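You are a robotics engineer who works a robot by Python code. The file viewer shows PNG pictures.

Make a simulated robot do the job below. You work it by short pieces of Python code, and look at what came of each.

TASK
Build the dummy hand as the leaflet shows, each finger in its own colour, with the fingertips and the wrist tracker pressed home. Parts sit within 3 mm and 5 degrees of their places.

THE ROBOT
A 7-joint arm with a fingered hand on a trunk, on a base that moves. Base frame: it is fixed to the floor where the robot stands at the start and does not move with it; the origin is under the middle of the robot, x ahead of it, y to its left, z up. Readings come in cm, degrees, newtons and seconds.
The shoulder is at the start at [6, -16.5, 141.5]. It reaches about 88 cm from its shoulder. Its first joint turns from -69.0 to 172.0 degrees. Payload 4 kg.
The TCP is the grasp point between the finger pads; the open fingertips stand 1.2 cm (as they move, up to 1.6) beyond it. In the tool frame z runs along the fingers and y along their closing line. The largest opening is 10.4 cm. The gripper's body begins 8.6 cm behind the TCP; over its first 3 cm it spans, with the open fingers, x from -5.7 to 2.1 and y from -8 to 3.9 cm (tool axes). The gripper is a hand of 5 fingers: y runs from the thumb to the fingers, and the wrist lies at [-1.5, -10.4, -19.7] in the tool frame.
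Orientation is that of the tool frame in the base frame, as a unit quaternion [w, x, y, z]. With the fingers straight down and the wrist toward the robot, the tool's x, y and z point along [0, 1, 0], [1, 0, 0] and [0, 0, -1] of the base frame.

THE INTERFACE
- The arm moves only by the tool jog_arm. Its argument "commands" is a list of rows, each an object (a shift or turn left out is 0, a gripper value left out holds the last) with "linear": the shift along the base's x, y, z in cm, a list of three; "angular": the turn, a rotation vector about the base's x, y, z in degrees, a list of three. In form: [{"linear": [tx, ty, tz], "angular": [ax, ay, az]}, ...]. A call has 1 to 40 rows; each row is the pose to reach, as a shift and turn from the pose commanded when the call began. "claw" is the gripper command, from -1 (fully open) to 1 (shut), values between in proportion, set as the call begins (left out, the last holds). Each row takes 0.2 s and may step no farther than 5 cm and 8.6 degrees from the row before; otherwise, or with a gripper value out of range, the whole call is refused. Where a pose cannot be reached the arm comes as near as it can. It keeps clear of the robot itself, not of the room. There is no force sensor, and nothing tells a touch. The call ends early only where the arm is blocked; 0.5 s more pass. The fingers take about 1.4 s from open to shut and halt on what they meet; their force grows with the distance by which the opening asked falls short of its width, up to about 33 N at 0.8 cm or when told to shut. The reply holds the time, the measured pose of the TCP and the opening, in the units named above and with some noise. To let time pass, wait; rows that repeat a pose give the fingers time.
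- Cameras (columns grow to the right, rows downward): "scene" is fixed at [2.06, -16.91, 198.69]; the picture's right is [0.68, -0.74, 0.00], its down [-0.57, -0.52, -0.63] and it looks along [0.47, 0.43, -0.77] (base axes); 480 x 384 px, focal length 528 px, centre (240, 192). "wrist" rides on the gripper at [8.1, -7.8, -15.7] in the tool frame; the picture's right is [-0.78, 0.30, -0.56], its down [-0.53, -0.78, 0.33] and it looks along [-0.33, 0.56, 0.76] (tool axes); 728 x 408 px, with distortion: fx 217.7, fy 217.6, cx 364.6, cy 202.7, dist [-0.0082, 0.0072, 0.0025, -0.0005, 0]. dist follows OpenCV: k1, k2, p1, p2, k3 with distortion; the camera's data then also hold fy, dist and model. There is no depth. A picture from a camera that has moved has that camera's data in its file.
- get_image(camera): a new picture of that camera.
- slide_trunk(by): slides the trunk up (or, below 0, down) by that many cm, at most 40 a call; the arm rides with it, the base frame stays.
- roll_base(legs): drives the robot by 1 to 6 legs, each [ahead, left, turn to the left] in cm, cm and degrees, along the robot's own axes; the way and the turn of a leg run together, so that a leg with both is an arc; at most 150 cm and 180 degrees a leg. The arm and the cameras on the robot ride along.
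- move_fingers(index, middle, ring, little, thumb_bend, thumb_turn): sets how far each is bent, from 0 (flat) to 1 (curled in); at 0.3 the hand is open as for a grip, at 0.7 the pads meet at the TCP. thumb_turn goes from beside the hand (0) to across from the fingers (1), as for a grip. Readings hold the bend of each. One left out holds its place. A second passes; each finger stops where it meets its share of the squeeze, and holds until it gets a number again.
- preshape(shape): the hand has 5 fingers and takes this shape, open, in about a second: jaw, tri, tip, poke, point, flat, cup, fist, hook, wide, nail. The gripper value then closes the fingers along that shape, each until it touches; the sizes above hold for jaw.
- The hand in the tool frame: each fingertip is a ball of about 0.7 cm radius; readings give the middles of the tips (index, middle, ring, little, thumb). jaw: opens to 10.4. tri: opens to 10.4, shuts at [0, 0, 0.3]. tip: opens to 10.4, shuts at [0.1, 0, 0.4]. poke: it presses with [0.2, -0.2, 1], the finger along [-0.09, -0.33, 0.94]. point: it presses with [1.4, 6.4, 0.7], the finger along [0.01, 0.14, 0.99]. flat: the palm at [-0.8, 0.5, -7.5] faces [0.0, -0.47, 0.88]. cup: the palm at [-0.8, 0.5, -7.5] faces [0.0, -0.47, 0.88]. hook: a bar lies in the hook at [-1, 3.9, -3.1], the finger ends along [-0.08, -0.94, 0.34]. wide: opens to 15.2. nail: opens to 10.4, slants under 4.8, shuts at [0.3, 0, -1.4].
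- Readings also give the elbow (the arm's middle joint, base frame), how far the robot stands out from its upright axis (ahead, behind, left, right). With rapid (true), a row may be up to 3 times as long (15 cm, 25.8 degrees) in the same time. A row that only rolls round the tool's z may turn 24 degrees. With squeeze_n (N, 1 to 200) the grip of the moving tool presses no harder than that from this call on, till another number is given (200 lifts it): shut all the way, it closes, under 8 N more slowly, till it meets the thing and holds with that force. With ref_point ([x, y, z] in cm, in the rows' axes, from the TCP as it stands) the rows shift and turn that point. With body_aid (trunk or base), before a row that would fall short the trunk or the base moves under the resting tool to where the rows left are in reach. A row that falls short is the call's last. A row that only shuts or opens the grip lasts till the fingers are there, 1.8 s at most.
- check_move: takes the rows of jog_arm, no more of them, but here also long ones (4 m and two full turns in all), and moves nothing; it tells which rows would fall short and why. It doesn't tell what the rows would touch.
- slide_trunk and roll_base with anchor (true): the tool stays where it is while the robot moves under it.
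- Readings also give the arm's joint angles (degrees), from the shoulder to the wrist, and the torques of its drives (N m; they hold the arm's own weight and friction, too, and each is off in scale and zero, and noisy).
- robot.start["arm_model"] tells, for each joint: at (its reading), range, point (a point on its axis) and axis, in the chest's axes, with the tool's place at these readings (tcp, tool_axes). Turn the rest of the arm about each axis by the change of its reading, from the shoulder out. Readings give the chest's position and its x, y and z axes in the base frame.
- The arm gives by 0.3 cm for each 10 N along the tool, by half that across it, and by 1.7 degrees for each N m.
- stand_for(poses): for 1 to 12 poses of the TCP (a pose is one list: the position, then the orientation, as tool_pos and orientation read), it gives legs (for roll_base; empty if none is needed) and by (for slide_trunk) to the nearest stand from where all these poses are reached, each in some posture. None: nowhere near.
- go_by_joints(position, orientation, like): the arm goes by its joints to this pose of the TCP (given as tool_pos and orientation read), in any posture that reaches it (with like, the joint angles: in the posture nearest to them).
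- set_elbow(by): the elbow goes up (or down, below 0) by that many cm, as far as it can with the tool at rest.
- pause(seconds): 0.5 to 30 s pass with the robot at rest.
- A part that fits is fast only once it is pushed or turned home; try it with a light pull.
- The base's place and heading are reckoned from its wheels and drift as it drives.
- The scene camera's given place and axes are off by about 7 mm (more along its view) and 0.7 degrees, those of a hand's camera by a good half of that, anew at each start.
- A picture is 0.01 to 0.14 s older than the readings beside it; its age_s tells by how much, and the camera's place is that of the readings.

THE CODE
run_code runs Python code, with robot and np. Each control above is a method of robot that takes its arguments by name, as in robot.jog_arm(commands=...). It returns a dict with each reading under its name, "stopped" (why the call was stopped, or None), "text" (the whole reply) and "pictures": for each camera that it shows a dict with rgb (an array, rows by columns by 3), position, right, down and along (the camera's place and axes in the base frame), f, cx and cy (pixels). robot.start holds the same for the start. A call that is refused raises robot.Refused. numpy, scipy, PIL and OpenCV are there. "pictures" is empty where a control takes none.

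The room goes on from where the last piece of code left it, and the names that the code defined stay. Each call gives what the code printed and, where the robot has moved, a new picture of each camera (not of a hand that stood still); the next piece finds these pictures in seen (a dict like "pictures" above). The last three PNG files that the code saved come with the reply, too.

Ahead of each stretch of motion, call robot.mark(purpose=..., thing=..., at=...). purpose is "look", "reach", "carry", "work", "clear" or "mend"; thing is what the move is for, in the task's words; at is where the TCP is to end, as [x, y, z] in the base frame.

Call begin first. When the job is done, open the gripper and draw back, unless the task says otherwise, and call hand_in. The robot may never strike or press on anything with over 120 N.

Request:
begin()

```text
The code runs in /workdir/runs/start0.
time: 0.0
tool_pos: [21.41, 22.75, 101.26]
orientation: [0.001, 0.707, 0.707, 0.0]
opening: 10.37
shape: jaw
bend: [0.3, 0.3, 0.3, 0.3, 0.3, 0.97]
fingertips: [[0.54, 5.77, 0.31], [-1.14, 5.88, 0.48], [-2.77, 5.99, -0.02], [-4.36, 5.72, -1.95], [0.03, -5.86, 0.23]]
joint angles: [-1.9, -11.5, -80.3, 105.2, 138.3, 104.2, -114.8]
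joint torques: [2.32, -6.21, -1.0, 3.68, -0.48, -0.43, 0.06]
elbow: [5.32, -7.97, 108.64]
trunk travel left (down, up): [-91.0, 0.0]
robot x, y, heading: [0.13, 0.16, 0.1]
stands out: [29.1, 24.0, 26.2, 24.0]
chest position: [0.03, -0.09, 141.58]
chest axes: [[1.0, 0.0, -0.0004], [0.0, 1.0, -0.0001], [0.0004, 0.0001, 1.0]]
at 0 s; pictures: scene, wrist
```

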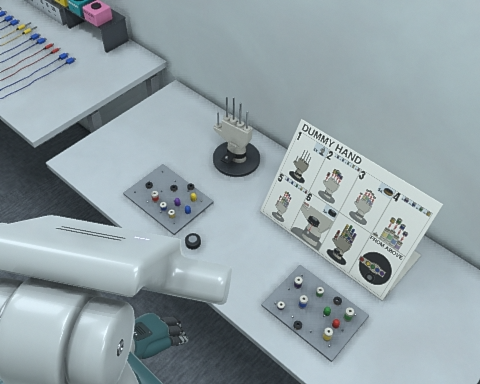

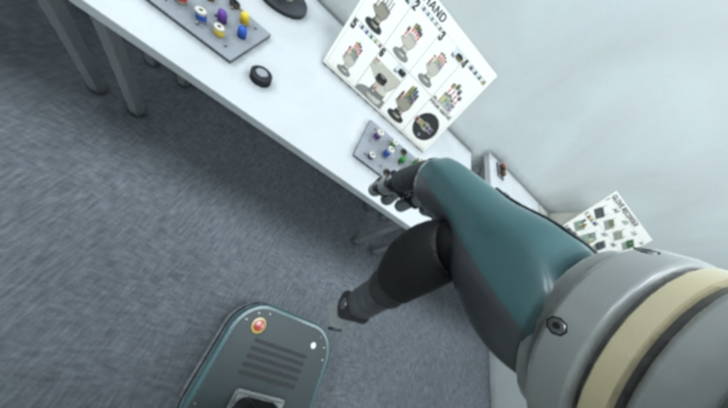

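```python
from PIL import Image
import cv2, json
print(robot.start.keys())
for k,v in robot.start.items():
    if k not in ('pictures','text'): print(k, v)
for c,p in robot.start['pictures'].items():
    print(c, {k:v for k,v in p.items() if k!='rgb'})
def crop(rgb,x0,y0,x1,y1,s,name):
    im=Image.fromarray(rgb[y0:y1,x0:x1]).resize(((x1-x0)*s,(y1-y0)*s),Image.BICUBIC); im.save(name); return im
sc=robot.start['pictures']['scene']['rgb']
crop(sc,250,110,450,310,5,'a.png')
crop(sc,110,85,280,260,6,'b.png')
crop(sc,250,255,380,370,8,'c.png')
```

```text
dict_keys(['stopped', 'text', 'time', 'tool_pos', 'orientation', 'opening', 'shape', 'bend', 'fingertips', 'joint angles', 'joint torques', 'elbow', 'trunk travel left (down, up)', 'robot x, y, heading', 'stands out', 'chest position', 'chest axes', 'pictures', 'arm_model'])
stopped None
time 0.0
tool_pos [21.41, 22.75, 101.26]
orientation [0.001, 0.707, 0.707, 0.0]
opening 10.37
shape jaw
bend [0.3, 0.3, 0.3, 0.3, 0.3, 0.97]
fingertips [[0.54, 5.77, 0.31], [-1.14, 5.88, 0.48], [-2.77, 5.99, -0.02], [-4.36, 5.72, -1.95], [0.03, -5.86, 0.23]]
joint angles [-1.9, -11.5, -80.3, 105.2, 138.3, 104.2, -114.8]
joint torques [2.32, -6.21, -1.0, 3.68, -0.48, -0.43, 0.06]
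elbow [5.32, -7.97, 108.64]
trunk travel left (down, up) [-91.0, 0.0]
robot x, y, heading [0.13, 0.16, 0.1]
stands out [29.1, 24.0, 26.2, 24.0]
chest position [0.03, -0.09, 141.58]
chest axes [[1.0, 0.0, -0.0004], [0.0, 1.0, -0.0001], [0.0004, 0.0001, 1.0]]
arm_model {'at': [-1.87, -11.48, -80.29, 105.17, 138.32, 104.17, -114.79], 'range': [[-66.0, 170.0], [-23.0, 147.0], [-147.0, 147.0], [2.0, 144.0], [-164.0, 164.0], [-115.0, 115.0], [-172.0, 172.0]], 'point': [[5.95, -9.51, -0.01], [5.95, -16.51, -0.01], [5.63, -14.48, -10.0], [5.23, -7.8, -32.93], [7.07, 2.1, -30.21], [10.92, 21.25, -20.63], [14.24, 21.25, -25.02]], 'axis': [[0.0, -1.0, -0.0001], [-0.9995, 0.0, 0.0322], [-0.0316, 0.1992, -0.9795], [0.9841, -0.1653, -0.0654], [0.1771, 0.8802, 0.4404], [-0.7248, 0.4193, -0.5466], [0.6021, 0.0001, -0.7984]], 'slides': [False, False, False, False, False, False, False], 'tcp': [21.38, 22.75, -40.35], 'tool_axes': [[-0.0001, 1.0, 0.0001], [1.0, 0.0001, 0.0004], [0.0004, 0.0001, -1.0]]}
scene {'position': array([  2.06, -16.91, 198.69]), 'right': array([ 0.6778, -0.7353,  0.    ]), 'down': array([-0.5691, -0.5246, -0.6332]), 'along': array([ 0.4656,  0.4292, -0.774 ]), 'f': 527.5, 'cx': 240.0, 'cy': 192.0, 'age_s': 0.036}
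wrist {'position': array([ 13.66,  30.73, 116.95]), 'right': array([ 0.2969, -0.776 ,  0.5566]), 'down': array([-0.7767, -0.5353, -0.332 ]), 'along': array([ 0.5556, -0.3338, -0.7616]), 'f': 217.7, 'cx': 364.6, 'cy': 202.7, 'fy': 217.6, 'dist': array([-0.0082,  0.0072,  0.0025, -0.0005,  0.    ]), 'model': 'radial', 'age_s': 0.027}
at 0 s; pictures: a.png, b.png, c.png
```

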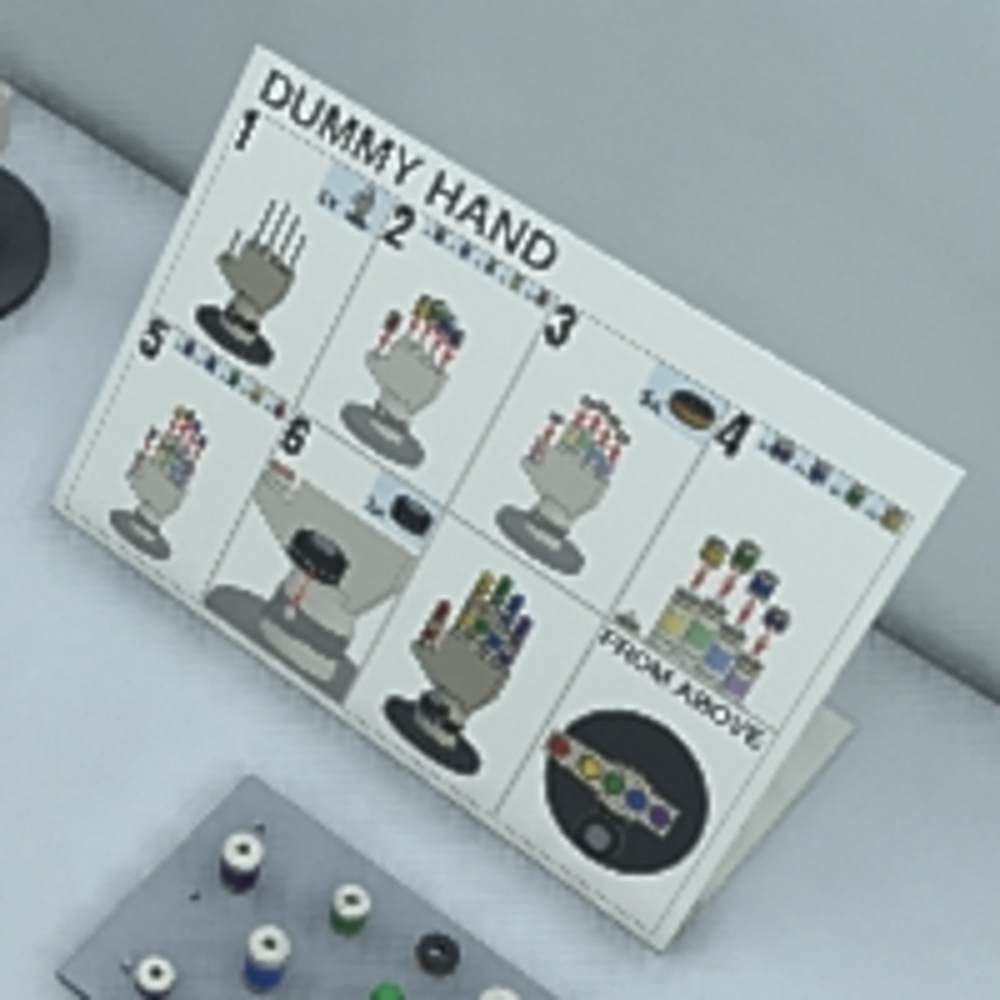

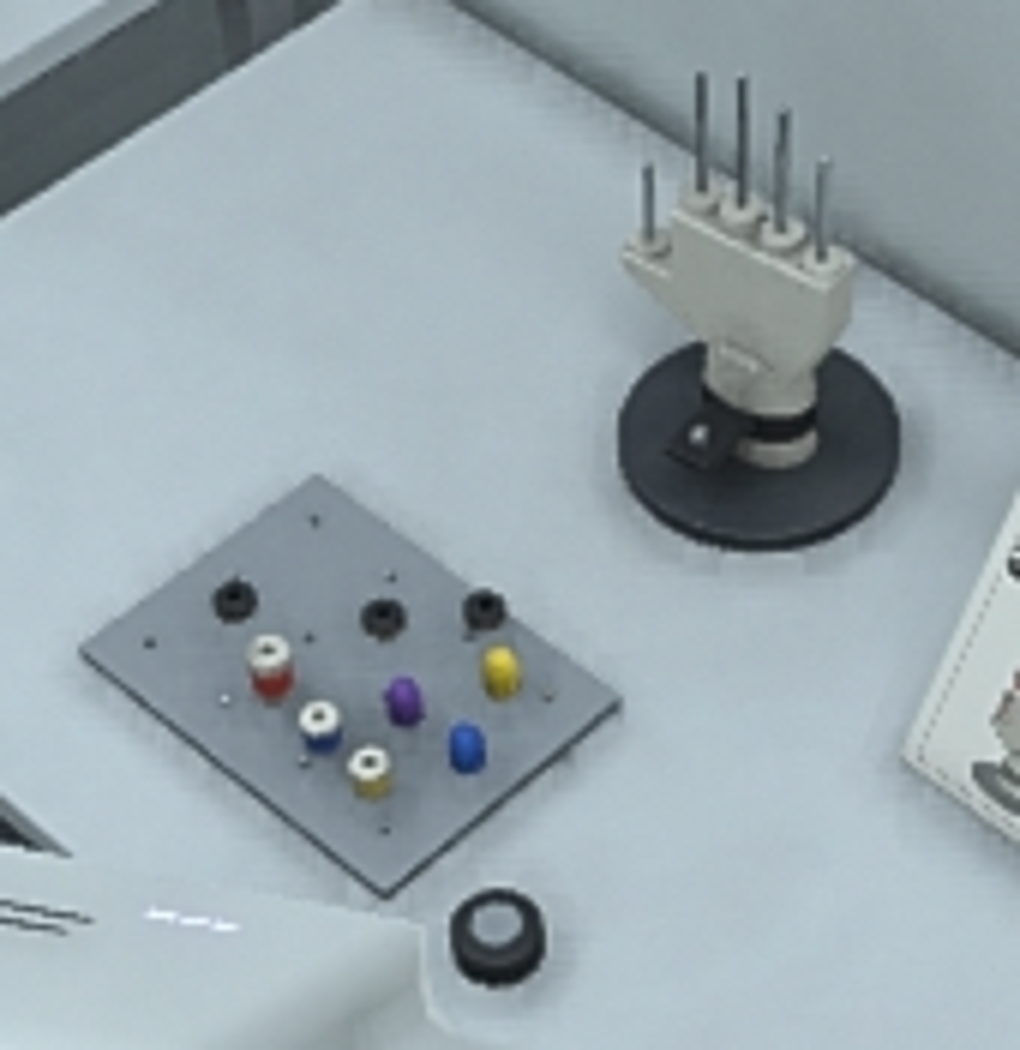

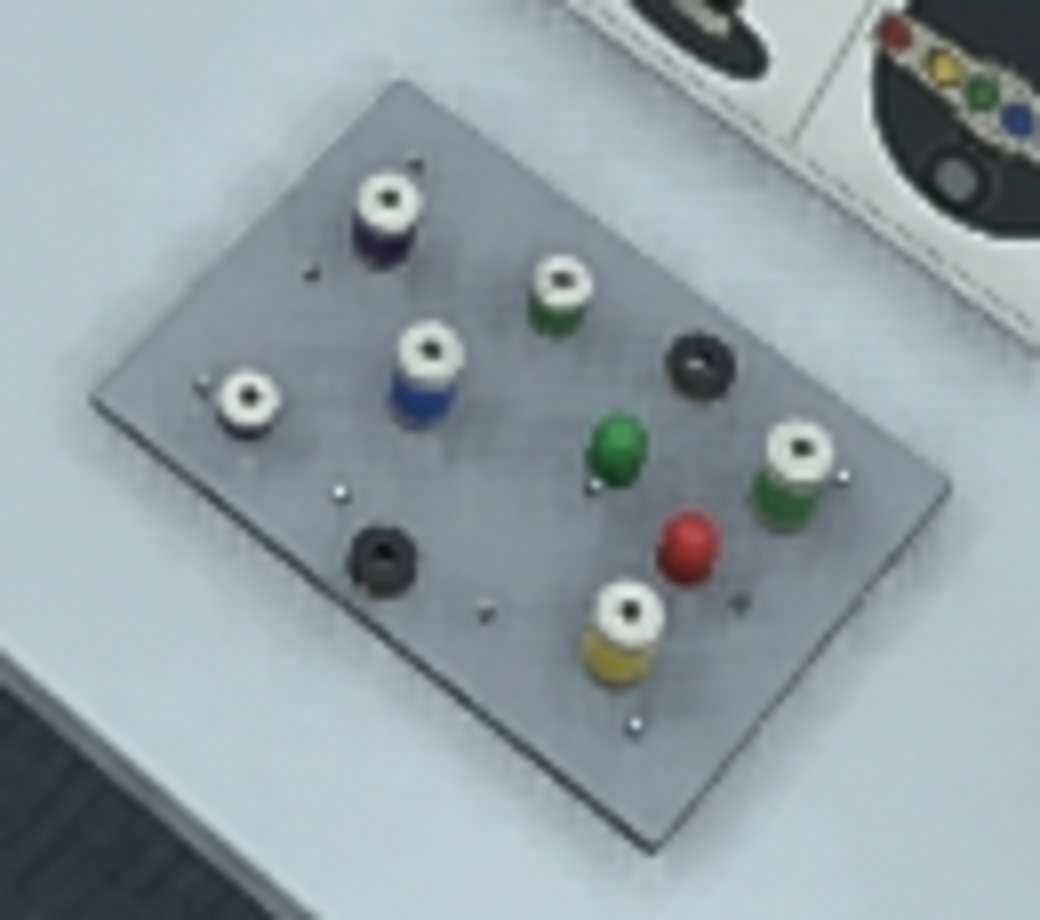

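```python
def grab(cam,n=8):
    ims=[];p=None
    for i in range(n):
        r=robot.get_image(camera=cam); p=r['pictures'][cam]; ims.append(p['rgb'].astype(np.float32))
    q=dict(p); q['rgb']=np.mean(ims,0); q['all']=ims; q['r']={k:v for k,v in r.items() if k!='pictures'}
    return q
S0=grab('scene',16); W0=grab('wrist',8)
print(S0['r']['text'])
print(np.std(S0['all'],0).mean(), np.std(W0['all'],0).mean())
def crop(rgb,x0,y0,x1,y1,s,name,gain=1.0,gamma=1.0):
    a=np.asarray(rgb,dtype=np.float32)[y0:y1,x0:x1]
    a=cv2.resize(a,None,fx=s,fy=s,interpolation=cv2.INTER_CUBIC)
    a=255*(np.clip(a*gain,0,255)/255)**gamma
    im=Image.fromarray(a.astype(np.uint8)); 
    if name: im.save(name)
    return im
crop(S0['rgb'],250,110,450,310,6,'a.png')
crop(W0['rgb'],310,0,510,160,6,'b.png')
crop(W0['rgb'],140,0,320,100,6,'c.png')
```

```text
taken
0.72886455 5.0804334
at 0 s; pictures: a.png, b.png, c.png
```

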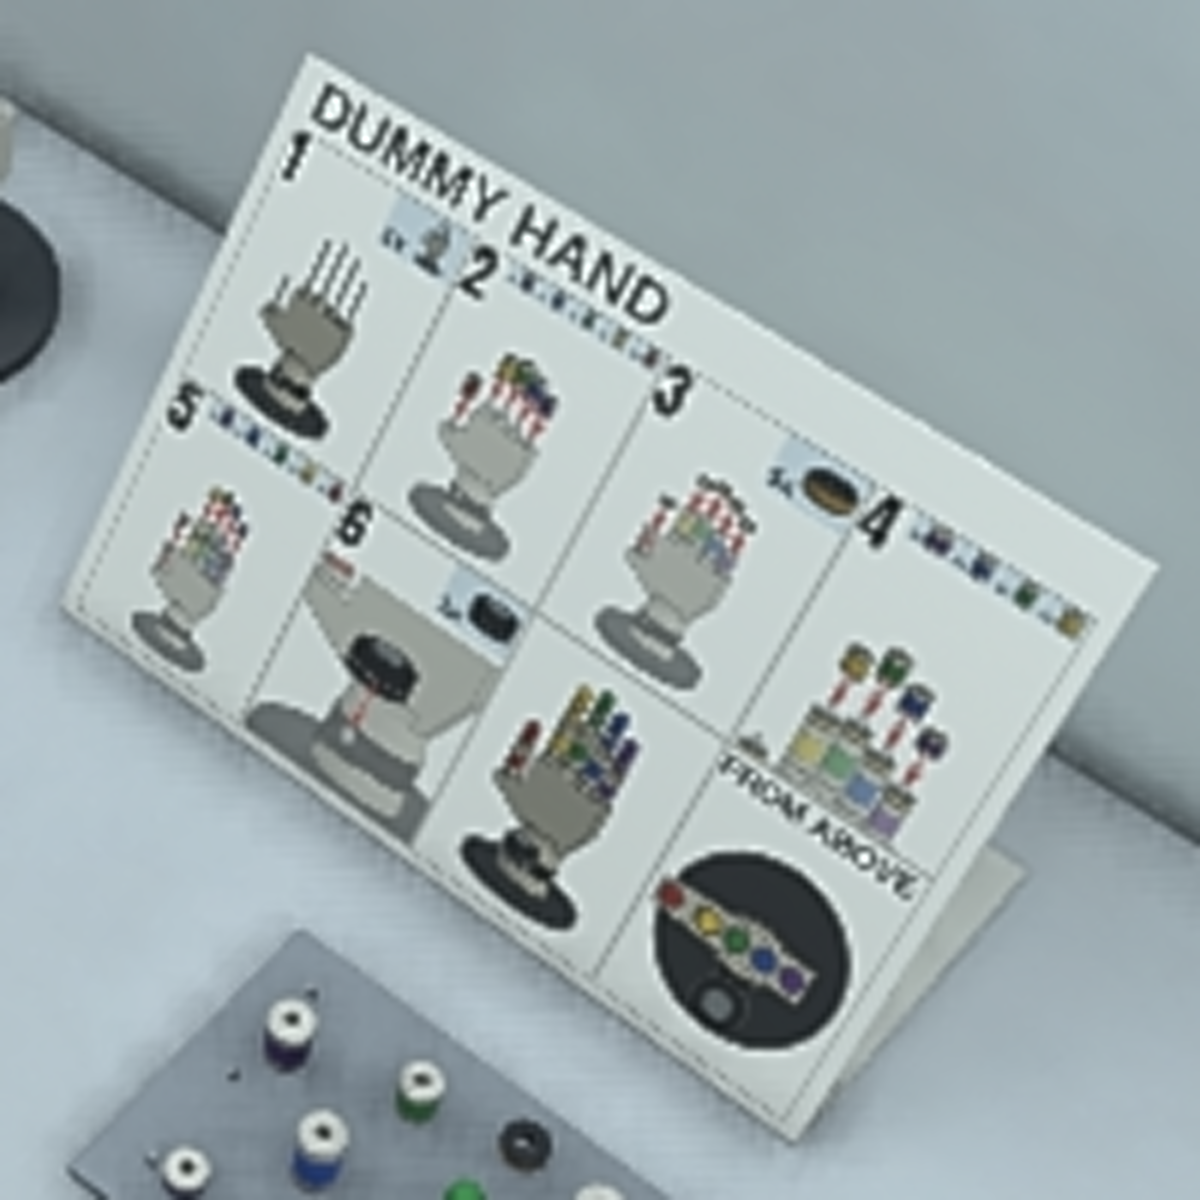

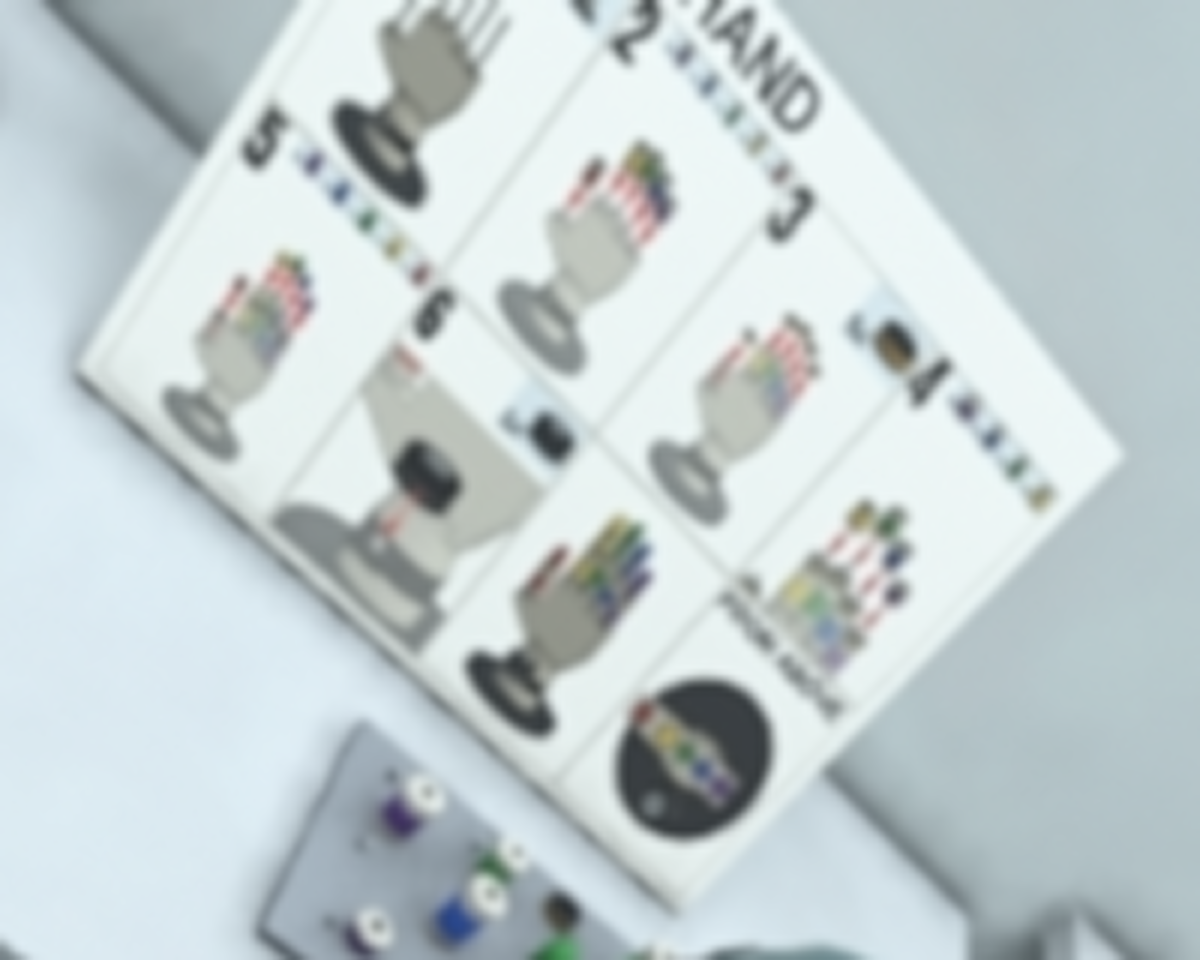

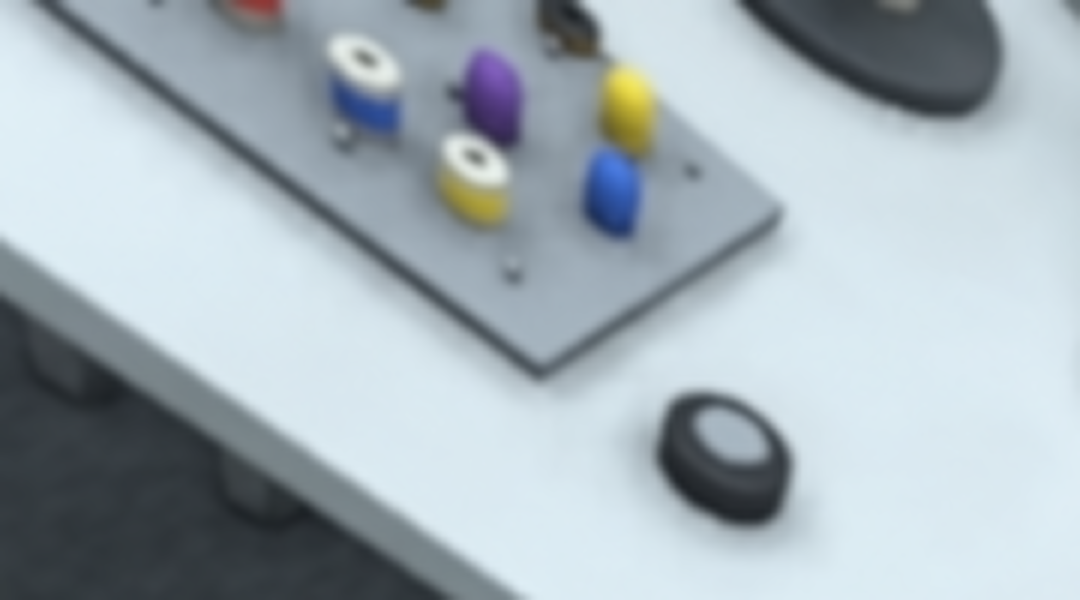

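```python
from scipy.spatial.transform import Rotation as Rot
from scipy.optimize import least_squares
def camR(p): return np.array([p['right'],p['down'],p['along']],float)
def ray(p,u,v):
    fy=p.get('fy',p['f'])
    if 'dist' in p:
        K=np.array([[p['f'],0,p['cx']],[0,fy,p['cy']],[0,0,1]])
        x,y=cv2.undistortPoints(np.array([[[u,v]]],float),K,np.array(p['dist'],float))[0,0]
    else: x,y=(u-p['cx'])/p['f'],(v-p['cy'])/fy
    d=camR(p).T@np.array([x,y,1]); return np.array(p['position'],float),d/np.linalg.norm(d)
def proj(p,X):
    X=np.atleast_2d(np.array(X,float)); c=(X-p['position'])@camR(p).T
    x=c[:,0]/c[:,2]; y=c[:,1]/c[:,2]
    if 'dist' in p:
        k1,k2,p1,p2,k3=p['dist']; r2=x*x+y*y; s=1+k1*r2+k2*r2**2+k3*r2**3
        x,y=x*s+2*p1*x*y+p2*(r2+2*x*x), y*s+p1*(r2+2*y*y)+2*p2*x*y
    return np.stack([p['f']*x+p['cx'],p.get('fy',p['f'])*y+p['cy']],1)
def onz(p,u,v,z):
    o,d=ray(p,u,v); return o+d*(z-o[2])/d[2]
def tri(obs):
    A=np.zeros((3,3));b=np.zeros(3);rs=[]
    for p,u,v in obs:
        o,d=ray(p,u,v); M=np.eye(3)-np.outer(d,d); A+=M;b+=M@o; rs.append((o,M))
    X=np.linalg.solve(A,b); return X,[np.linalg.norm(M@(X-o)) for o,M in rs]
np.set_printoptions(precision=2,suppress=True,linewidth=160)
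def sb(x,y): return (S0,110+x/6,85+y/6)
def sa(x,y): return (S0,250+x/6,110+y/6)
def scc(x,y): return (S0,250+x/8,255+y/8)
def wb(x,y): return (W0,310+x/6,y/6)
def wc(x,y): return (W0,140+x/6,y/6)
for n,o in dict(trayL_near=[sb(386,893),wc(541,372)],trayL_r=[sb(620,700),wc(782,208)],tracker=[sb(497,922),wc(733,435)],
   ymid=[sb(369,762),wc(476,158)],bmid=[sb(319,716),wc(366,59)],
   leafTR=[sa(1160,566),wb(1125,455)],leafBL=[sa(60,605),wb(75,370)],leafBR=[sa(795,1140),wb(680,910)],
   trayR_far=[sa(301,928),wb(360,720)],trayR_l=[scc(90,398),wb(260,925)],pprox=[scc(388,199),wb(427,797)],bprox=[scc(431,350),wb(489,897)]).items():
    print(n,*tri(o))
```

```text
trayL_near [50.45 51.81 79.81] [np.float64(0.3364504791999022), np.float64(0.3364504791999289)]
trayL_r [65.99 52.27 79.25] [np.float64(0.23258687770697045), np.float64(0.23258687770695893)]
tracker [52.24 46.42 81.08] [np.float64(0.20455333441637602), np.float64(0.20455333441638462)]
ymid [54.14 56.52 81.86] [np.float64(0.3999555559259781), np.float64(0.3999555559259805)]
bmid [54.37 60.08 81.96] [np.float64(0.4750570014519411), np.float64(0.47505700145192714)]
leafTR [ 88.93  -0.59 102.76] [np.float64(0.10091677749133678), np.float64(0.10091677749132585)]
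leafBL [73.08 40.68 78.44] [np.float64(0.149234249864161), np.float64(0.14923424986416553)]
leafBR [73.64 -0.18 77.63] [np.float64(0.3251506407417043), np.float64(0.32515064074170097)]
trayR_far [67.11 21.38 78.23] [np.float64(0.1087992876053336), np.float64(0.10879928760531903)]
trayR_l [51.3  21.27 78.8 ] [np.float64(0.3601245780005296), np.float64(0.36012457800052683)]
pprox [61.6  17.88 81.44] [np.float64(0.10590228115313555), np.float64(0.10590228115313292)]
bprox [58.21 13.54 81.96] [np.float64(0.2207754603072277), np.float64(0.22077546030722844)]
at 0 s; pictures: none, as the robot has not moved
```

```python
def oz(o,z): return onz(*o,z)
print('disc',oz(sb(760,440),79.8), oz(sb(618,440),79.8),oz(sb(902,440),79.8))
for n,uv in dict(c1=(47,163),c2=(176,81),e1=(250,336),e2=(290,370),w1=(300,157),w2=(470,262)).items(): print(n,onz(S0,*uv,78.7))
for n,o in dict(a=sb(80,652),b=sb(318,475),c=sb(620,700),d=sb(386,893),e=scc(90,398),f=scc(402,78),g=scc(950,483),h=scc(652,848)).items(): print(n,oz(o,79.2))
D=oz(sb(760,440),79.8)
# vertical line through the disc centre
for z in range(80,106,2): print(z,(proj(S0,[D[0],D[1],z])[0]-[110,85])*6)
crop(S0['rgb'],205,90,270,185,12,'a.png')
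crop(S0['rgb'],115,160,225,255,10,'b.png')
crop(S0['rgb'],255,258,375,365,9,'c.png')
```

```text
disc [82.71 58.83 79.8 ] [77.78 64.17 79.8 ] [87.64 53.48 79.8 ]
c1 [ 42.46 101.11  78.7 ]
c2 [ 96.28 100.84  78.7 ]
e1 [43.   17.57 78.7 ]
e2 [43.1   5.26 78.7 ]
w1 [97.21 45.44 78.7 ]
w2 [ 97.94 -11.46  78.7 ]
a [50.39 73.97 79.2 ]
b [66.06 74.12 79.2 ]
c [66.08 52.56 79.2 ]
d [50.78 52.55 79.2 ]
e [50.84 20.86 79.2 ]
f [66.5  20.94 79.2 ]
g [66.58 -0.45 79.2 ]
h [51.09 -0.57 79.2 ]
80 [759.96 437.23]
82 [759.76 410.26]
84 [759.57 382.77]
86 [759.37 354.73]
88 [759.16 326.14]
90 [758.95 296.97]
92 [758.74 267.21]
94 [758.52 236.85]
96 [758.3  205.85]
98 [758.07 174.2 ]
100 [757.84 141.89]
102 [757.6  108.88]
104 [757.36  75.17]
at 0 s; pictures: a.png, b.png, c.png
```

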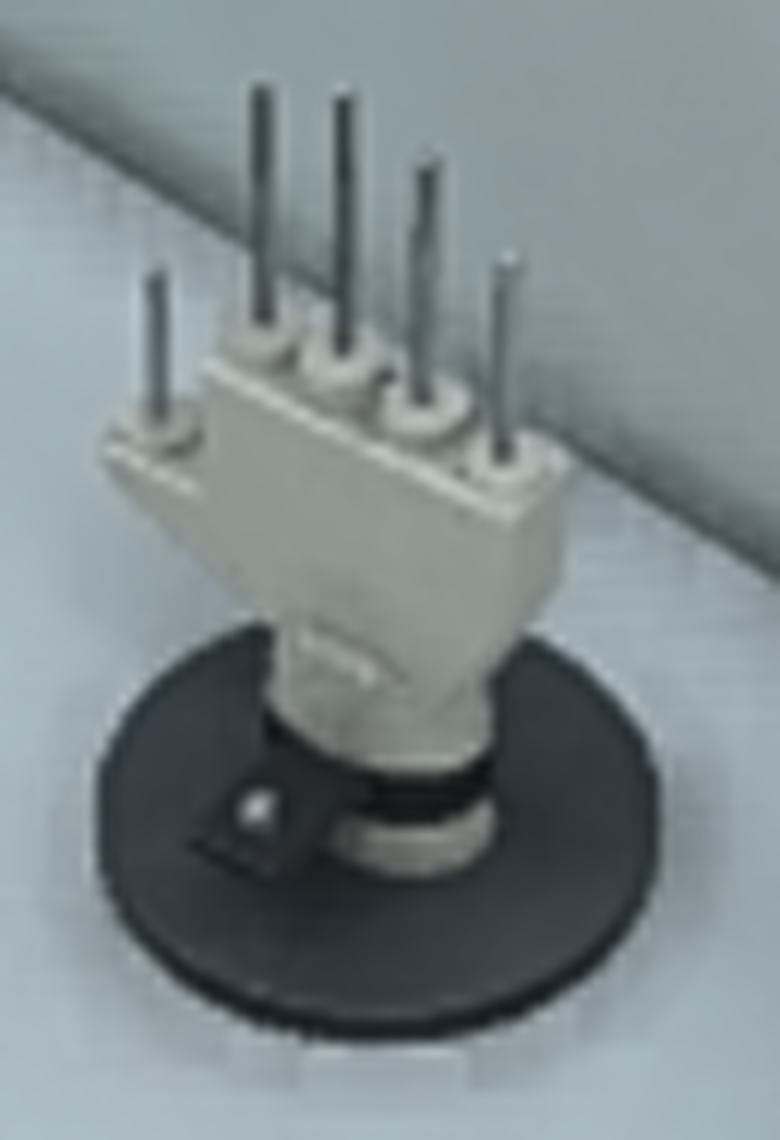

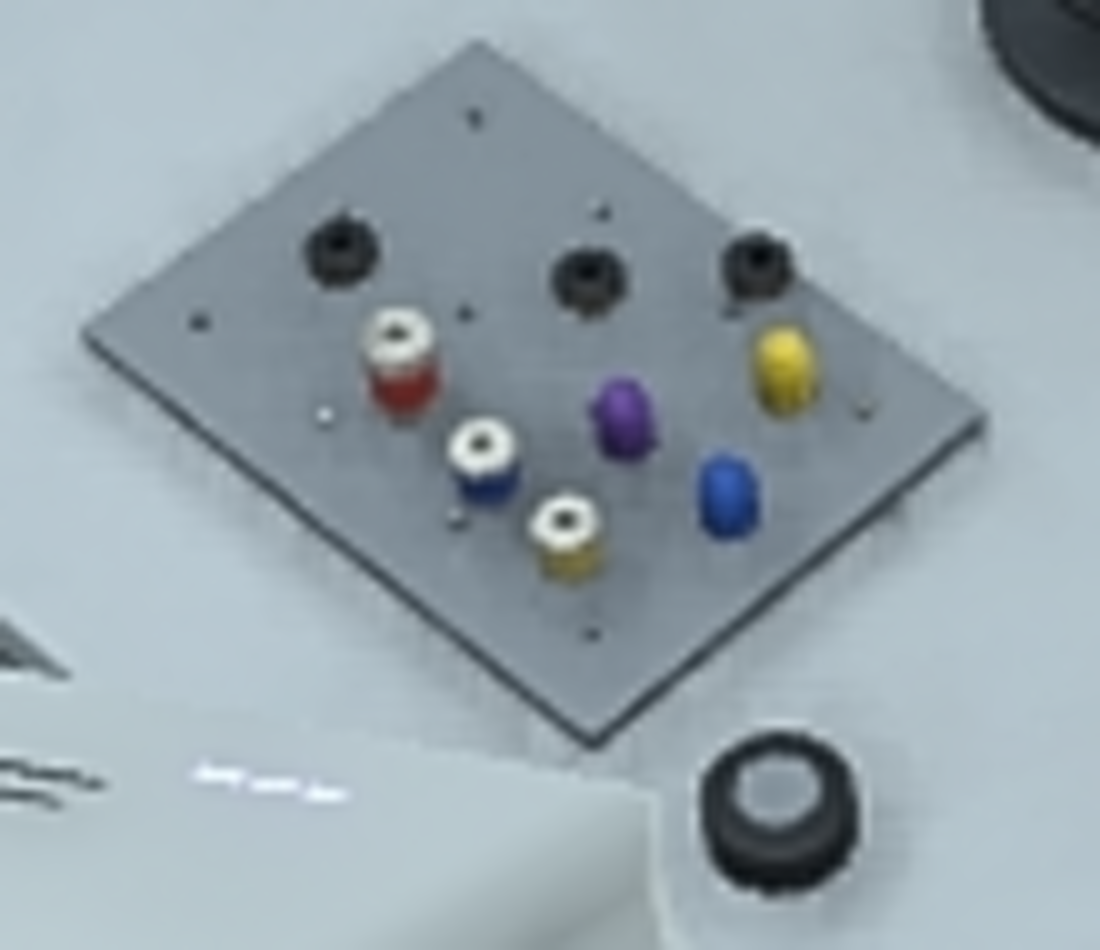

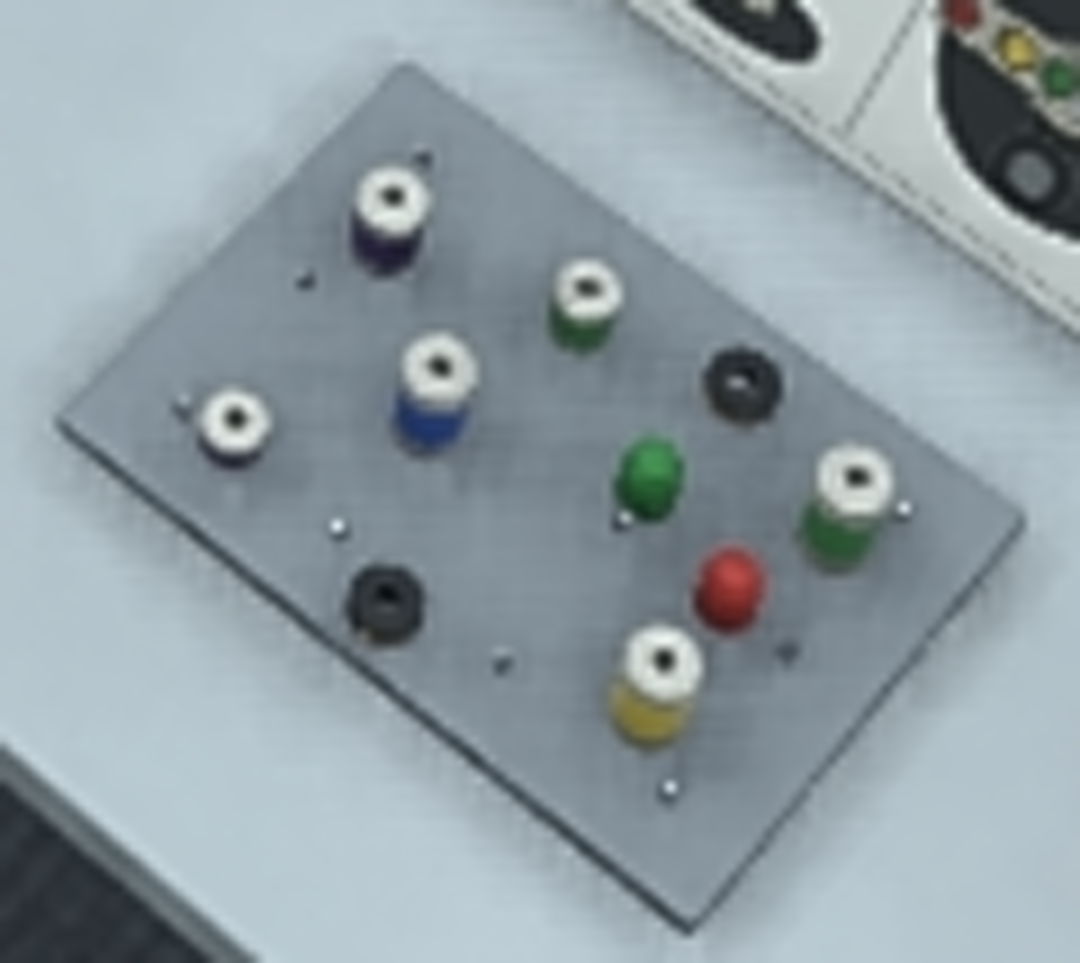

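```python
AM=robot.start['arm_model']
P=np.array(AM['point']);AX=np.array(AM['axis']);Q0=np.array(AM['at']);RG=np.array(AM['range'])
T0=np.array(AM['tcp']);R0=np.array(AM['tool_axes']).T
def fk(q):
    R=np.eye(3);t=np.zeros(3);pts=[]
    for i in range(7):
        pts.append(R@P[i]+t)
        Ri=Rot.from_rotvec(AX[i]/np.linalg.norm(AX[i])*np.radians(q[i]-Q0[i])).as_matrix()
        t=R@(P[i]-Ri@P[i])+t; R=R@Ri
    return R@T0+t,R@R0,pts
Rdown=np.array([[0,1,0],[1,0,0],[0,0,-1.]])
def Ryaw(a): return Rot.from_euler('z',a,degrees=True).as_matrix()@Rdown
def ik(p,R,q0):
    mid=RG.mean(1);hw=(RG[:,1]-RG[:,0])/2
    def f(q):
        t,Rr,_=fk(q); return np.r_[(t-p),30*Rot.from_matrix(Rr@R.T).as_rotvec(),0.3*((q-mid)/hw)**3]
    s=least_squares(f,q0,bounds=(RG[:,0],RG[:,1])); return s.x,np.linalg.norm(s.fun[:6])
tg=[((83,59,107),0),((83,66,95),0),((78,59,85),0),((64,2,81),0),((53,3,81),0),((53,18,81),0),((54,66,81),0),((64,58,81),0)]
for ch in [(15,50,125),(15,44,125),(15,56,125),(15,50,132)]:
    print(ch)
    for p,y in tg:
        q,e=ik(np.array(p)-ch,Ryaw(y),np.array([40,10,-30,80,100,60,-60.])); print('  ',p,y,q.round(0),round(e,2),(fk(q)[2][3]+ch).round(0))
a=[onz(S0,205+x/12,90+y/12,95.5) for x,y in [(205,365),(512,520)]];print(a,np.degrees(np.arctan2(*(a[0]-a[1])[:2])))
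```

```text
(15, 50, 125)
   (83, 59, 107) 0 [  56.  -22.  -12.   68.  164.   92. -161.] 0.01 [ 48.  47. 109.]
   (83, 66, 95) 0 [  50.  -23.  -23.   54.  164.   76. -148.] 0.45 [ 46.  47. 107.]
   (78, 59, 85) 0 [  32.  -14.  -24.   71.  164.   72. -152.] 0.01 [40. 43. 98.]
   (64, 2, 81) 0 [ 13.  74. -38.  82.  73. -28.   5.] 0.0 [ 25.   1. 115.]
   (53, 3, 81) 0 [-46. 105. -17. 100. 129.  12. -25.] 0.01 [ 28.   0. 129.]
   (53, 18, 81) 0 [  89.   80. -147.  118.  164.   35.  -69.] 2.73 [ 28.   0. 123.]
   (54, 66, 81) 0 [   5.   -8.  -53.  100.  150.   86. -131.] 0.0 [25. 40. 92.]
   (64, 58, 81) 0 [  13.   -3.  -39.   97.  163.   80. -141.] 0.01 [30. 36. 92.]
(15, 44, 125)
   (83, 59, 107) 0 [  56.  -23.  -21.   65.  164.   90. -152.] 2.49 [ 48.  41. 109.]
   (83, 66, 95) 0 [  49.  -23.  -32.   54.  164.   74. -138.] 4.08 [ 45.  42. 106.]
   (78, 59, 85) 0 [  37.  -18.  -31.   61.  164.   71. -142.] 0.01 [ 42.  39. 101.]
   (64, 2, 81) 0 [  94.   70. -147.   89.  164.    8.  -58.] 2.56 [ 33.  -4. 124.]
   (53, 3, 81) 0 [-56. 114. -12. 109. 144.  24. -32.] 0.01 [ 33.  -4. 131.]
   (53, 18, 81) 0 [  86.   72. -147.  124.  164.   46.  -63.] 3.02 [ 32.  -4. 122.]
   (54, 66, 81) 0 [  10.  -15.  -58.   90.  150.   87. -125.] 0.0 [28. 38. 93.]
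   (64, 58, 81) 0 [  17.   -9.  -44.   89.  160.   80. -135.] 0.0 [32. 34. 93.]
(15, 56, 125)
   (83, 59, 107) 0 [  53.  -19.   -7.   75.  164.   94. -169.] 0.01 [ 48.  51. 107.]
   (83, 66, 95) 0 [  46.  -20.  -17.   63.  164.   79. -156.] 0.01 [ 45.  51. 104.]
   (78, 59, 85) 0 [  28.  -13.  -15.   78.  164.   73. -162.] 0.01 [38. 48. 97.]
   (64, 2, 81) 0 [  3.  56.   1.  70.  70. -47. -23.] 0.0 [ 24.  11. 106.]
   (53, 3, 81) 0 [ 39.  92. -87.  89. 127.  -6. -37.] 0.02 [ 21.   5. 125.]
   (53, 18, 81) 0 [-60. 118.  -9. 113. 149.  30. -34.] 0.01 [ 35.   9. 131.]
   (54, 66, 81) 0 [   1.   -1.  -48.  109.  153.   85. -136.] 0.0 [23. 42. 91.]
   (64, 58, 81) 0 [   7.   -2.  -28.  103.  164.   77. -152.] 0.01 [27. 42. 91.]
(15, 50, 132)
   (83, 59, 107) 0 [  49.  -20.  -15.   67.  164.   85. -159.] 0.01 [ 46.  46. 113.]
   (83, 66, 95) 0 [  49.  -22.  -25.   44.  164.   66. -144.] 0.01 [ 46.  47. 113.]
   (78, 59, 85) 0 [  31.  -13.  -27.   60.  164.   62. -146.] 0.01 [ 40.  42. 105.]
   (64, 2, 81) 0 [  7.  60. -25.  71.  70. -29.  -8.] 0.0 [ 25.   5. 114.]
   (53, 3, 81) 0 [  55.   83. -113.   90.  143.    8.  -50.] 0.02 [ 26.  -0. 128.]
   (53, 18, 81) 0 [  77.   70. -141.  109.  164.   35.  -61.] 0.03 [ 33.   2. 128.]
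   (54, 66, 81) 0 [   4.   -6.  -53.   90.  149.   75. -125.] 0.0 [24. 39. 99.]
   (64, 58, 81) 0 [  11.   -2.  -41.   87.  161.   69. -136.] 0.01 [29. 36. 99.]
[array([80.02, 61.88, 95.5 ]), array([81.07, 53.03, 95.5 ])] -6.826636760658802
at 0 s; pictures: none, as the robot has not moved
```

```python
tg=[((83,59,107),7),((83,66,95),7),((83,66,95),50),((83,66,95),-40),((78,59,85),7),((64,2,81),0),((64,2,81),-40),((53,3,81),0),((53,18,81),0),((53,18,81),40),((54,66,81),0),((54,66,81),60),((64,58,81),0),((64,58,81),-40)]
for ch in [(15,50,128),(16,56,128)]:
    print(ch)
    for p,y in tg:
        q,e=ik(np.array(p)-ch,Ryaw(y),np.array([30,30,-20,80,-10,-70,20.])); print('  ',p,y,q.round(0),round(e,2),(fk(q)[2][3]+ch).round(0))
```

```text
(15, 50, 128)
   (83, 59, 107) 7 [ 85.  10. -84.  69.  54. -71.  57.] 0.0 [ 55.  30. 125.]
   (83, 66, 95) 7 [ 72.  -5. -82.  51.  39. -63.  57.] 0.0 [ 53.  38. 118.]
   (83, 66, 95) 50 [ 71.  -1. -75.  44.  71. -50.  -8.] 0.0 [ 53.  36. 117.]
   (83, 66, 95) -40 [ 76. -23. -90.  24.  42. -80.  94.] 1.05 [ 51.  49. 121.]
   (78, 59, 85) 7 [ 55.   8. -76.  68.  24. -62.  59.] 0.0 [ 49.  31. 109.]
   (64, 2, 81) 0 [ 11.  69. -35.  78.  72. -27.   1.] 0.0 [ 25.   2. 115.]
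   (64, 2, 81) -40 [ 13.  65. -37.  87.  27. -50.  73.] 0.0 [ 26.   3. 114.]
   (53, 3, 81) 0 [  6.  88. -57.  96.  17.  -7.  72.] 0.0 [ 22.  -0. 126.]
   (53, 18, 81) 0 [  5.  79. -52. 115.   8. -35.  77.] 0.0 [ 23.   0. 120.]
   (53, 18, 81) 40 [  5.  80. -47. 104.  90. -18. -34.] 0.0 [ 23.   0. 121.]
   (54, 66, 81) 0 [ 18.   1. -67.  96. -17. -88.  67.] 0.0 [32. 35. 96.]
   (54, 66, 81) 60 [ 34.  16. -74.  99.  27. -57.  16.] 0.0 [ 40.  26. 101.]
   (64, 58, 81) 0 [ 35.  14. -71.  93.   2. -79.  71.] 0.0 [ 41.  27. 101.]
   (64, 58, 81) -40 [  27.   -3.  -58.   80.  -16. -101.   92.] 0.0 [37. 37. 98.]
(16, 56, 128)
   (83, 59, 107) 7 [ 84.  20. -84.  79.  54. -71.  56.] 0.0 [ 55.  30. 125.]
   (83, 66, 95) 7 [ 70.   7. -80.  65.  38. -66.  57.] 0.0 [ 54.  37. 116.]
   (83, 66, 95) 50 [ 68.  10. -72.  58.  68. -53.  -6.] 0.0 [ 54.  36. 116.]
   (83, 66, 95) -40 [ 75.  -9. -88.  45.  40. -87.  98.] 0.0 [ 54.  47. 119.]
   (78, 59, 85) 7 [ 52.  17. -72.  77.  23. -63.  56.] 0.0 [ 48.  31. 108.]
   (64, 2, 81) 0 [  2.  51.   5.  67.  68. -47. -28.] 0.0 [ 25.  13. 107.]
   (64, 2, 81) -40 [ 13.  69. -38.  79.  34. -41.  67.] 0.0 [ 27.   8. 115.]
   (53, 3, 81) 0 [-15.  34.  37.  86.  57. -62. -37.] 0.0 [ 16.  20. 101.]
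   (53, 18, 81) 0 [-23.  24.  25. 110.  40. -60. -15.] 0.0 [12. 25. 99.]
   (53, 18, 81) 40 [-22.  43.  18.  97.  76. -62. -57.] 0.0 [ 15.  16. 105.]
   (54, 66, 81) 0 [  8.   6. -58. 106. -21. -85.  57.] 0.0 [27. 37. 94.]
   (54, 66, 81) 60 [ 28.  25. -69. 107.  29. -57.  11.] 0.0 [ 38.  27. 101.]
   (64, 58, 81) 0 [ 27.  21. -62. 101.   1. -78.  64.] 0.0 [ 38.  29. 100.]
   (64, 58, 81) -40 [ 15.  -1. -44.  91. -27. -97.  78.] 0.0 [32. 41. 96.]
at 0 s; pictures: none, as the robot has not moved
```

```python
np.set_printoptions(precision=4)
print(W0['r'])
for i in range(4):
    r=robot.get_image(camera='wrist');p=r['pictures']['wrist'];print(p['position'],p['along'],p['right'],p['age_s'],r.get('tool_pos'),r.get('orientation'))
np.set_printoptions(precision=2)
q,e=ik(np.array([62,58,112])-[15,55,128],Ryaw(0),np.array([30,30,-20,80,-10,-70,20.]));print(q,e,fk(q)[2][3]+[15,55,128])
import inspect
print([m for m in dir(robot) if not m.startswith('_')])
```

```text
{'stopped': None, 'text': 'taken', 'taken': ''}
[ 13.66  30.73 116.95] [ 0.5556 -0.3338 -0.7616] [ 0.2969 -0.776   0.5566] 0.027 None None
[ 13.66  30.73 116.95] [ 0.5556 -0.3338 -0.7616] [ 0.2969 -0.776   0.5566] 0.027 None None
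[ 13.66  30.73 116.95] [ 0.5556 -0.3338 -0.7616] [ 0.2969 -0.776   0.5566] 0.027 None None
[ 13.66  30.73 116.95] [ 0.5556 -0.3338 -0.7616] [ 0.2969 -0.776   0.5566] 0.027 None None
[ 107.9    26.77 -101.15  121.64   64.95  -82.81   98.17] 0.002078404261280251 [ 50.8   24.93 137.23]
['Refused', 'start']
at 0 s; pictures: none, as the robot has not moved
```

```python
def quat(R):
    q=Rot.from_matrix(R).as_quat(); return [float(q[3]),float(q[0]),float(q[1]),float(q[2])]
def Rq(q): return Rot.from_quat([q[1],q[2],q[3],q[0]]).as_matrix()
LOG=[]
def show(r,keys=('stopped','time','tool_pos','orientation','opening','joint angles','elbow')):
    print({k:r.get(k) for k in keys})
robot.mark(purpose='reach',thing='red long finger segment on the left tray',at=[62,58,112])
r=robot.roll_base(legs=[[15,55,0]]); print(r['text'])
```

```text
time: 3.4
tool_pos: [36.77, 78.45, 101.16]
orientation: [0.0, 0.703, 0.711, 0.0]
opening: 10.37
shape: jaw
bend: [0.3, 0.3, 0.3, 0.3, 0.3, 0.97]
fingertips: [[0.54, 5.77, 0.31], [-1.14, 5.88, 0.48], [-2.77, 5.99, -0.02], [-4.36, 5.72, -1.95], [0.03, -5.86, 0.23]]
joint angles: [-1.9, -11.4, -80.3, 105.3, 138.3, 104.2, -114.8]
joint torques: [1.99, -5.96, -0.91, 3.57, -0.48, -0.36, 0.05]
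elbow: [20.7, 47.75, 108.37]
trunk travel left (down, up): [-91.0, 0.0]
robot x, y, heading: [15.92, 55.33, 0.7]
stands out: [29.1, 24.0, 26.4, 24.0]
chest position: [15.53, 55.63, 141.48]
chest axes: [[0.9999, 0.01, -0.0012], [-0.01, 0.9999, -0.0021], [0.0011, 0.0021, 1.0]]
at 3 s; pictures: scene, wrist
```

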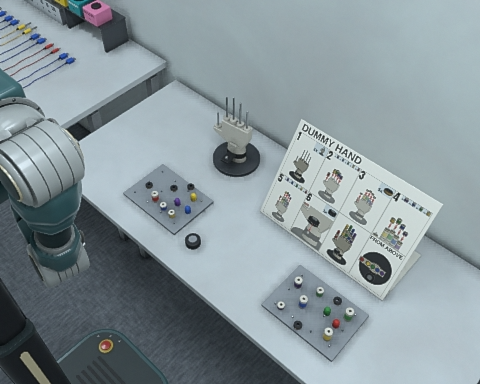

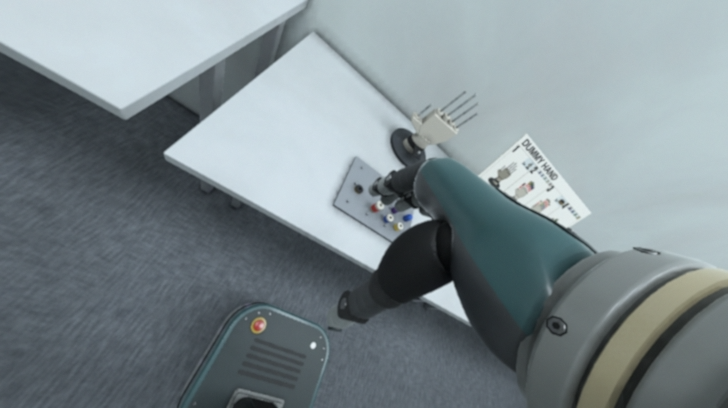

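```python
V={}
def view(name,r,n=8,scene=0):
    w=grab('wrist',n); w['tcp']=np.array(r['tool_pos']); w['R']=Rq(r['orientation']); w['read']={k:v for k,v in r.items() if k not in('pictures','text')}
    del w['all']
    V[name]=w
    if scene:
        s=grab('scene',scene); del s['all']; w['scene']=s
    return w
view('v1',r,scene=12)
ch=np.array(r['chest position'])
q,e=ik(np.array([60,58,122])-ch,Ryaw(0),np.array([30,20,-40,100,0,-90,60.]));print(q,e,fk(q)[2][3]+ch)
r=robot.go_by_joints(position=[60,58,122],orientation=quat(Ryaw(0)),like=[40,15,-55,100,5,-90,70]); print(r['text'])
```

```text
[ 103.95   27.3  -103.14  127.1    59.27  -84.47  103.73] 0.0031231533732784074 [ 51.78  25.26 148.54]
time: 9.8
tool_pos: [60.01, 58.08, 121.96]
orientation: [-0.003, 0.706, 0.709, -0.002]
opening: 10.38
shape: jaw
bend: [0.3, 0.3, 0.3, 0.3, 0.3, 0.97]
fingertips: [[0.54, 5.77, 0.31], [-1.14, 5.88, 0.48], [-2.77, 5.99, -0.02], [-4.36, 5.72, -1.95], [0.03, -5.86, 0.23]]
joint angles: [81.9, 27.5, -81.0, 127.1, 50.2, -102.3, 92.1]
joint torques: [22.25, 0.48, 7.17, -0.6, -0.55, -0.17, 0.06]
elbow: [52.9, 25.1, 137.05]
trunk travel left (down, up): [-91.0, 0.0]
robot x, y, heading: [15.9, 55.42, 0.5]
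stands out: [52.3, 24.0, 24.0, 37.2]
chest position: [15.75, 55.0, 141.26]
chest axes: [[0.9999, 0.01, -0.0026], [-0.01, 0.9999, 0.0015], [0.0026, -0.0015, 1.0]]
at 10 s; pictures: scene, wrist
```

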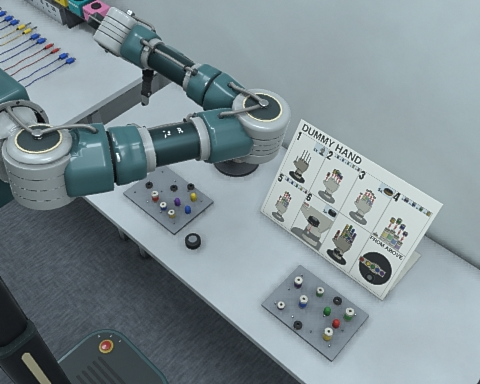

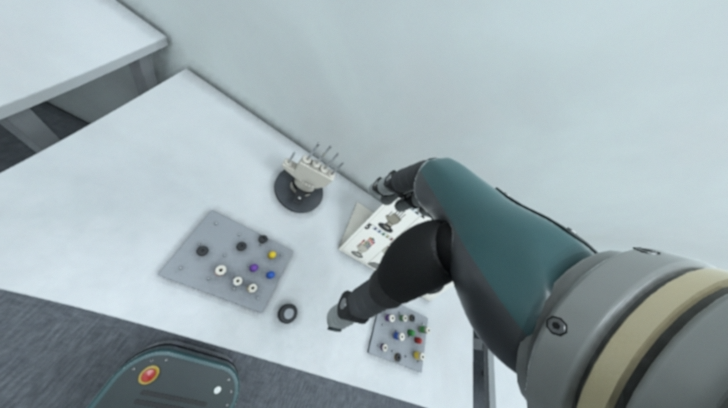

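```python
view('v2',r)
r=robot.slide_trunk(by=-13.5); show(r)
r=robot.preshape(shape='tri'); print(r['text'])
w=view('v3',r,scene=8)
crop(w['rgb'],100,80,460,380,4,'a.png')
```

```text
{'stopped': None, 'time': 12.2, 'tool_pos': [59.92, 58.04, 108.75], 'orientation': [-0.002, 0.705, 0.709, -0.002], 'opening': 10.38, 'joint angles': [81.7, 27.6, -81.4, 127.1, 49.7, -101.9, 92.2], 'elbow': [52.53, 25.4, 123.96]}
time: 13.1
tool_pos: [59.87, 57.97, 108.52]
orientation: [-0.002, 0.705, 0.709, -0.002]
opening: 10.23
shape: tri
bend: [0.31, 0.3, 0.92, 0.92, 0.3, 0.97]
fingertips: [[0.79, 5.77, 0.26], [-0.86, 5.82, 0.36], [-2.51, -0.65, -5.07], [-3.57, -0.85, -5.51], [0.03, -5.86, 0.23]]
joint angles: [81.6, 27.6, -81.5, 127.1, 49.6, -101.9, 92.2]
joint torques: [21.87, 0.78, 7.34, -0.32, -0.56, -0.12, 0.09]
elbow: [52.53, 25.4, 123.96]
trunk travel left (down, up): [-77.5, 13.5]
robot x, y, heading: [15.9, 55.42, 0.5]
stands out: [52.2, 24.0, 24.0, 37.2]
chest position: [15.84, 54.96, 128.28]
chest axes: [[0.9999, 0.01, -0.0025], [-0.01, 0.9999, 0.0016], [0.0025, -0.0016, 1.0]]
at 13 s; pictures: scene, wrist, a.png
```

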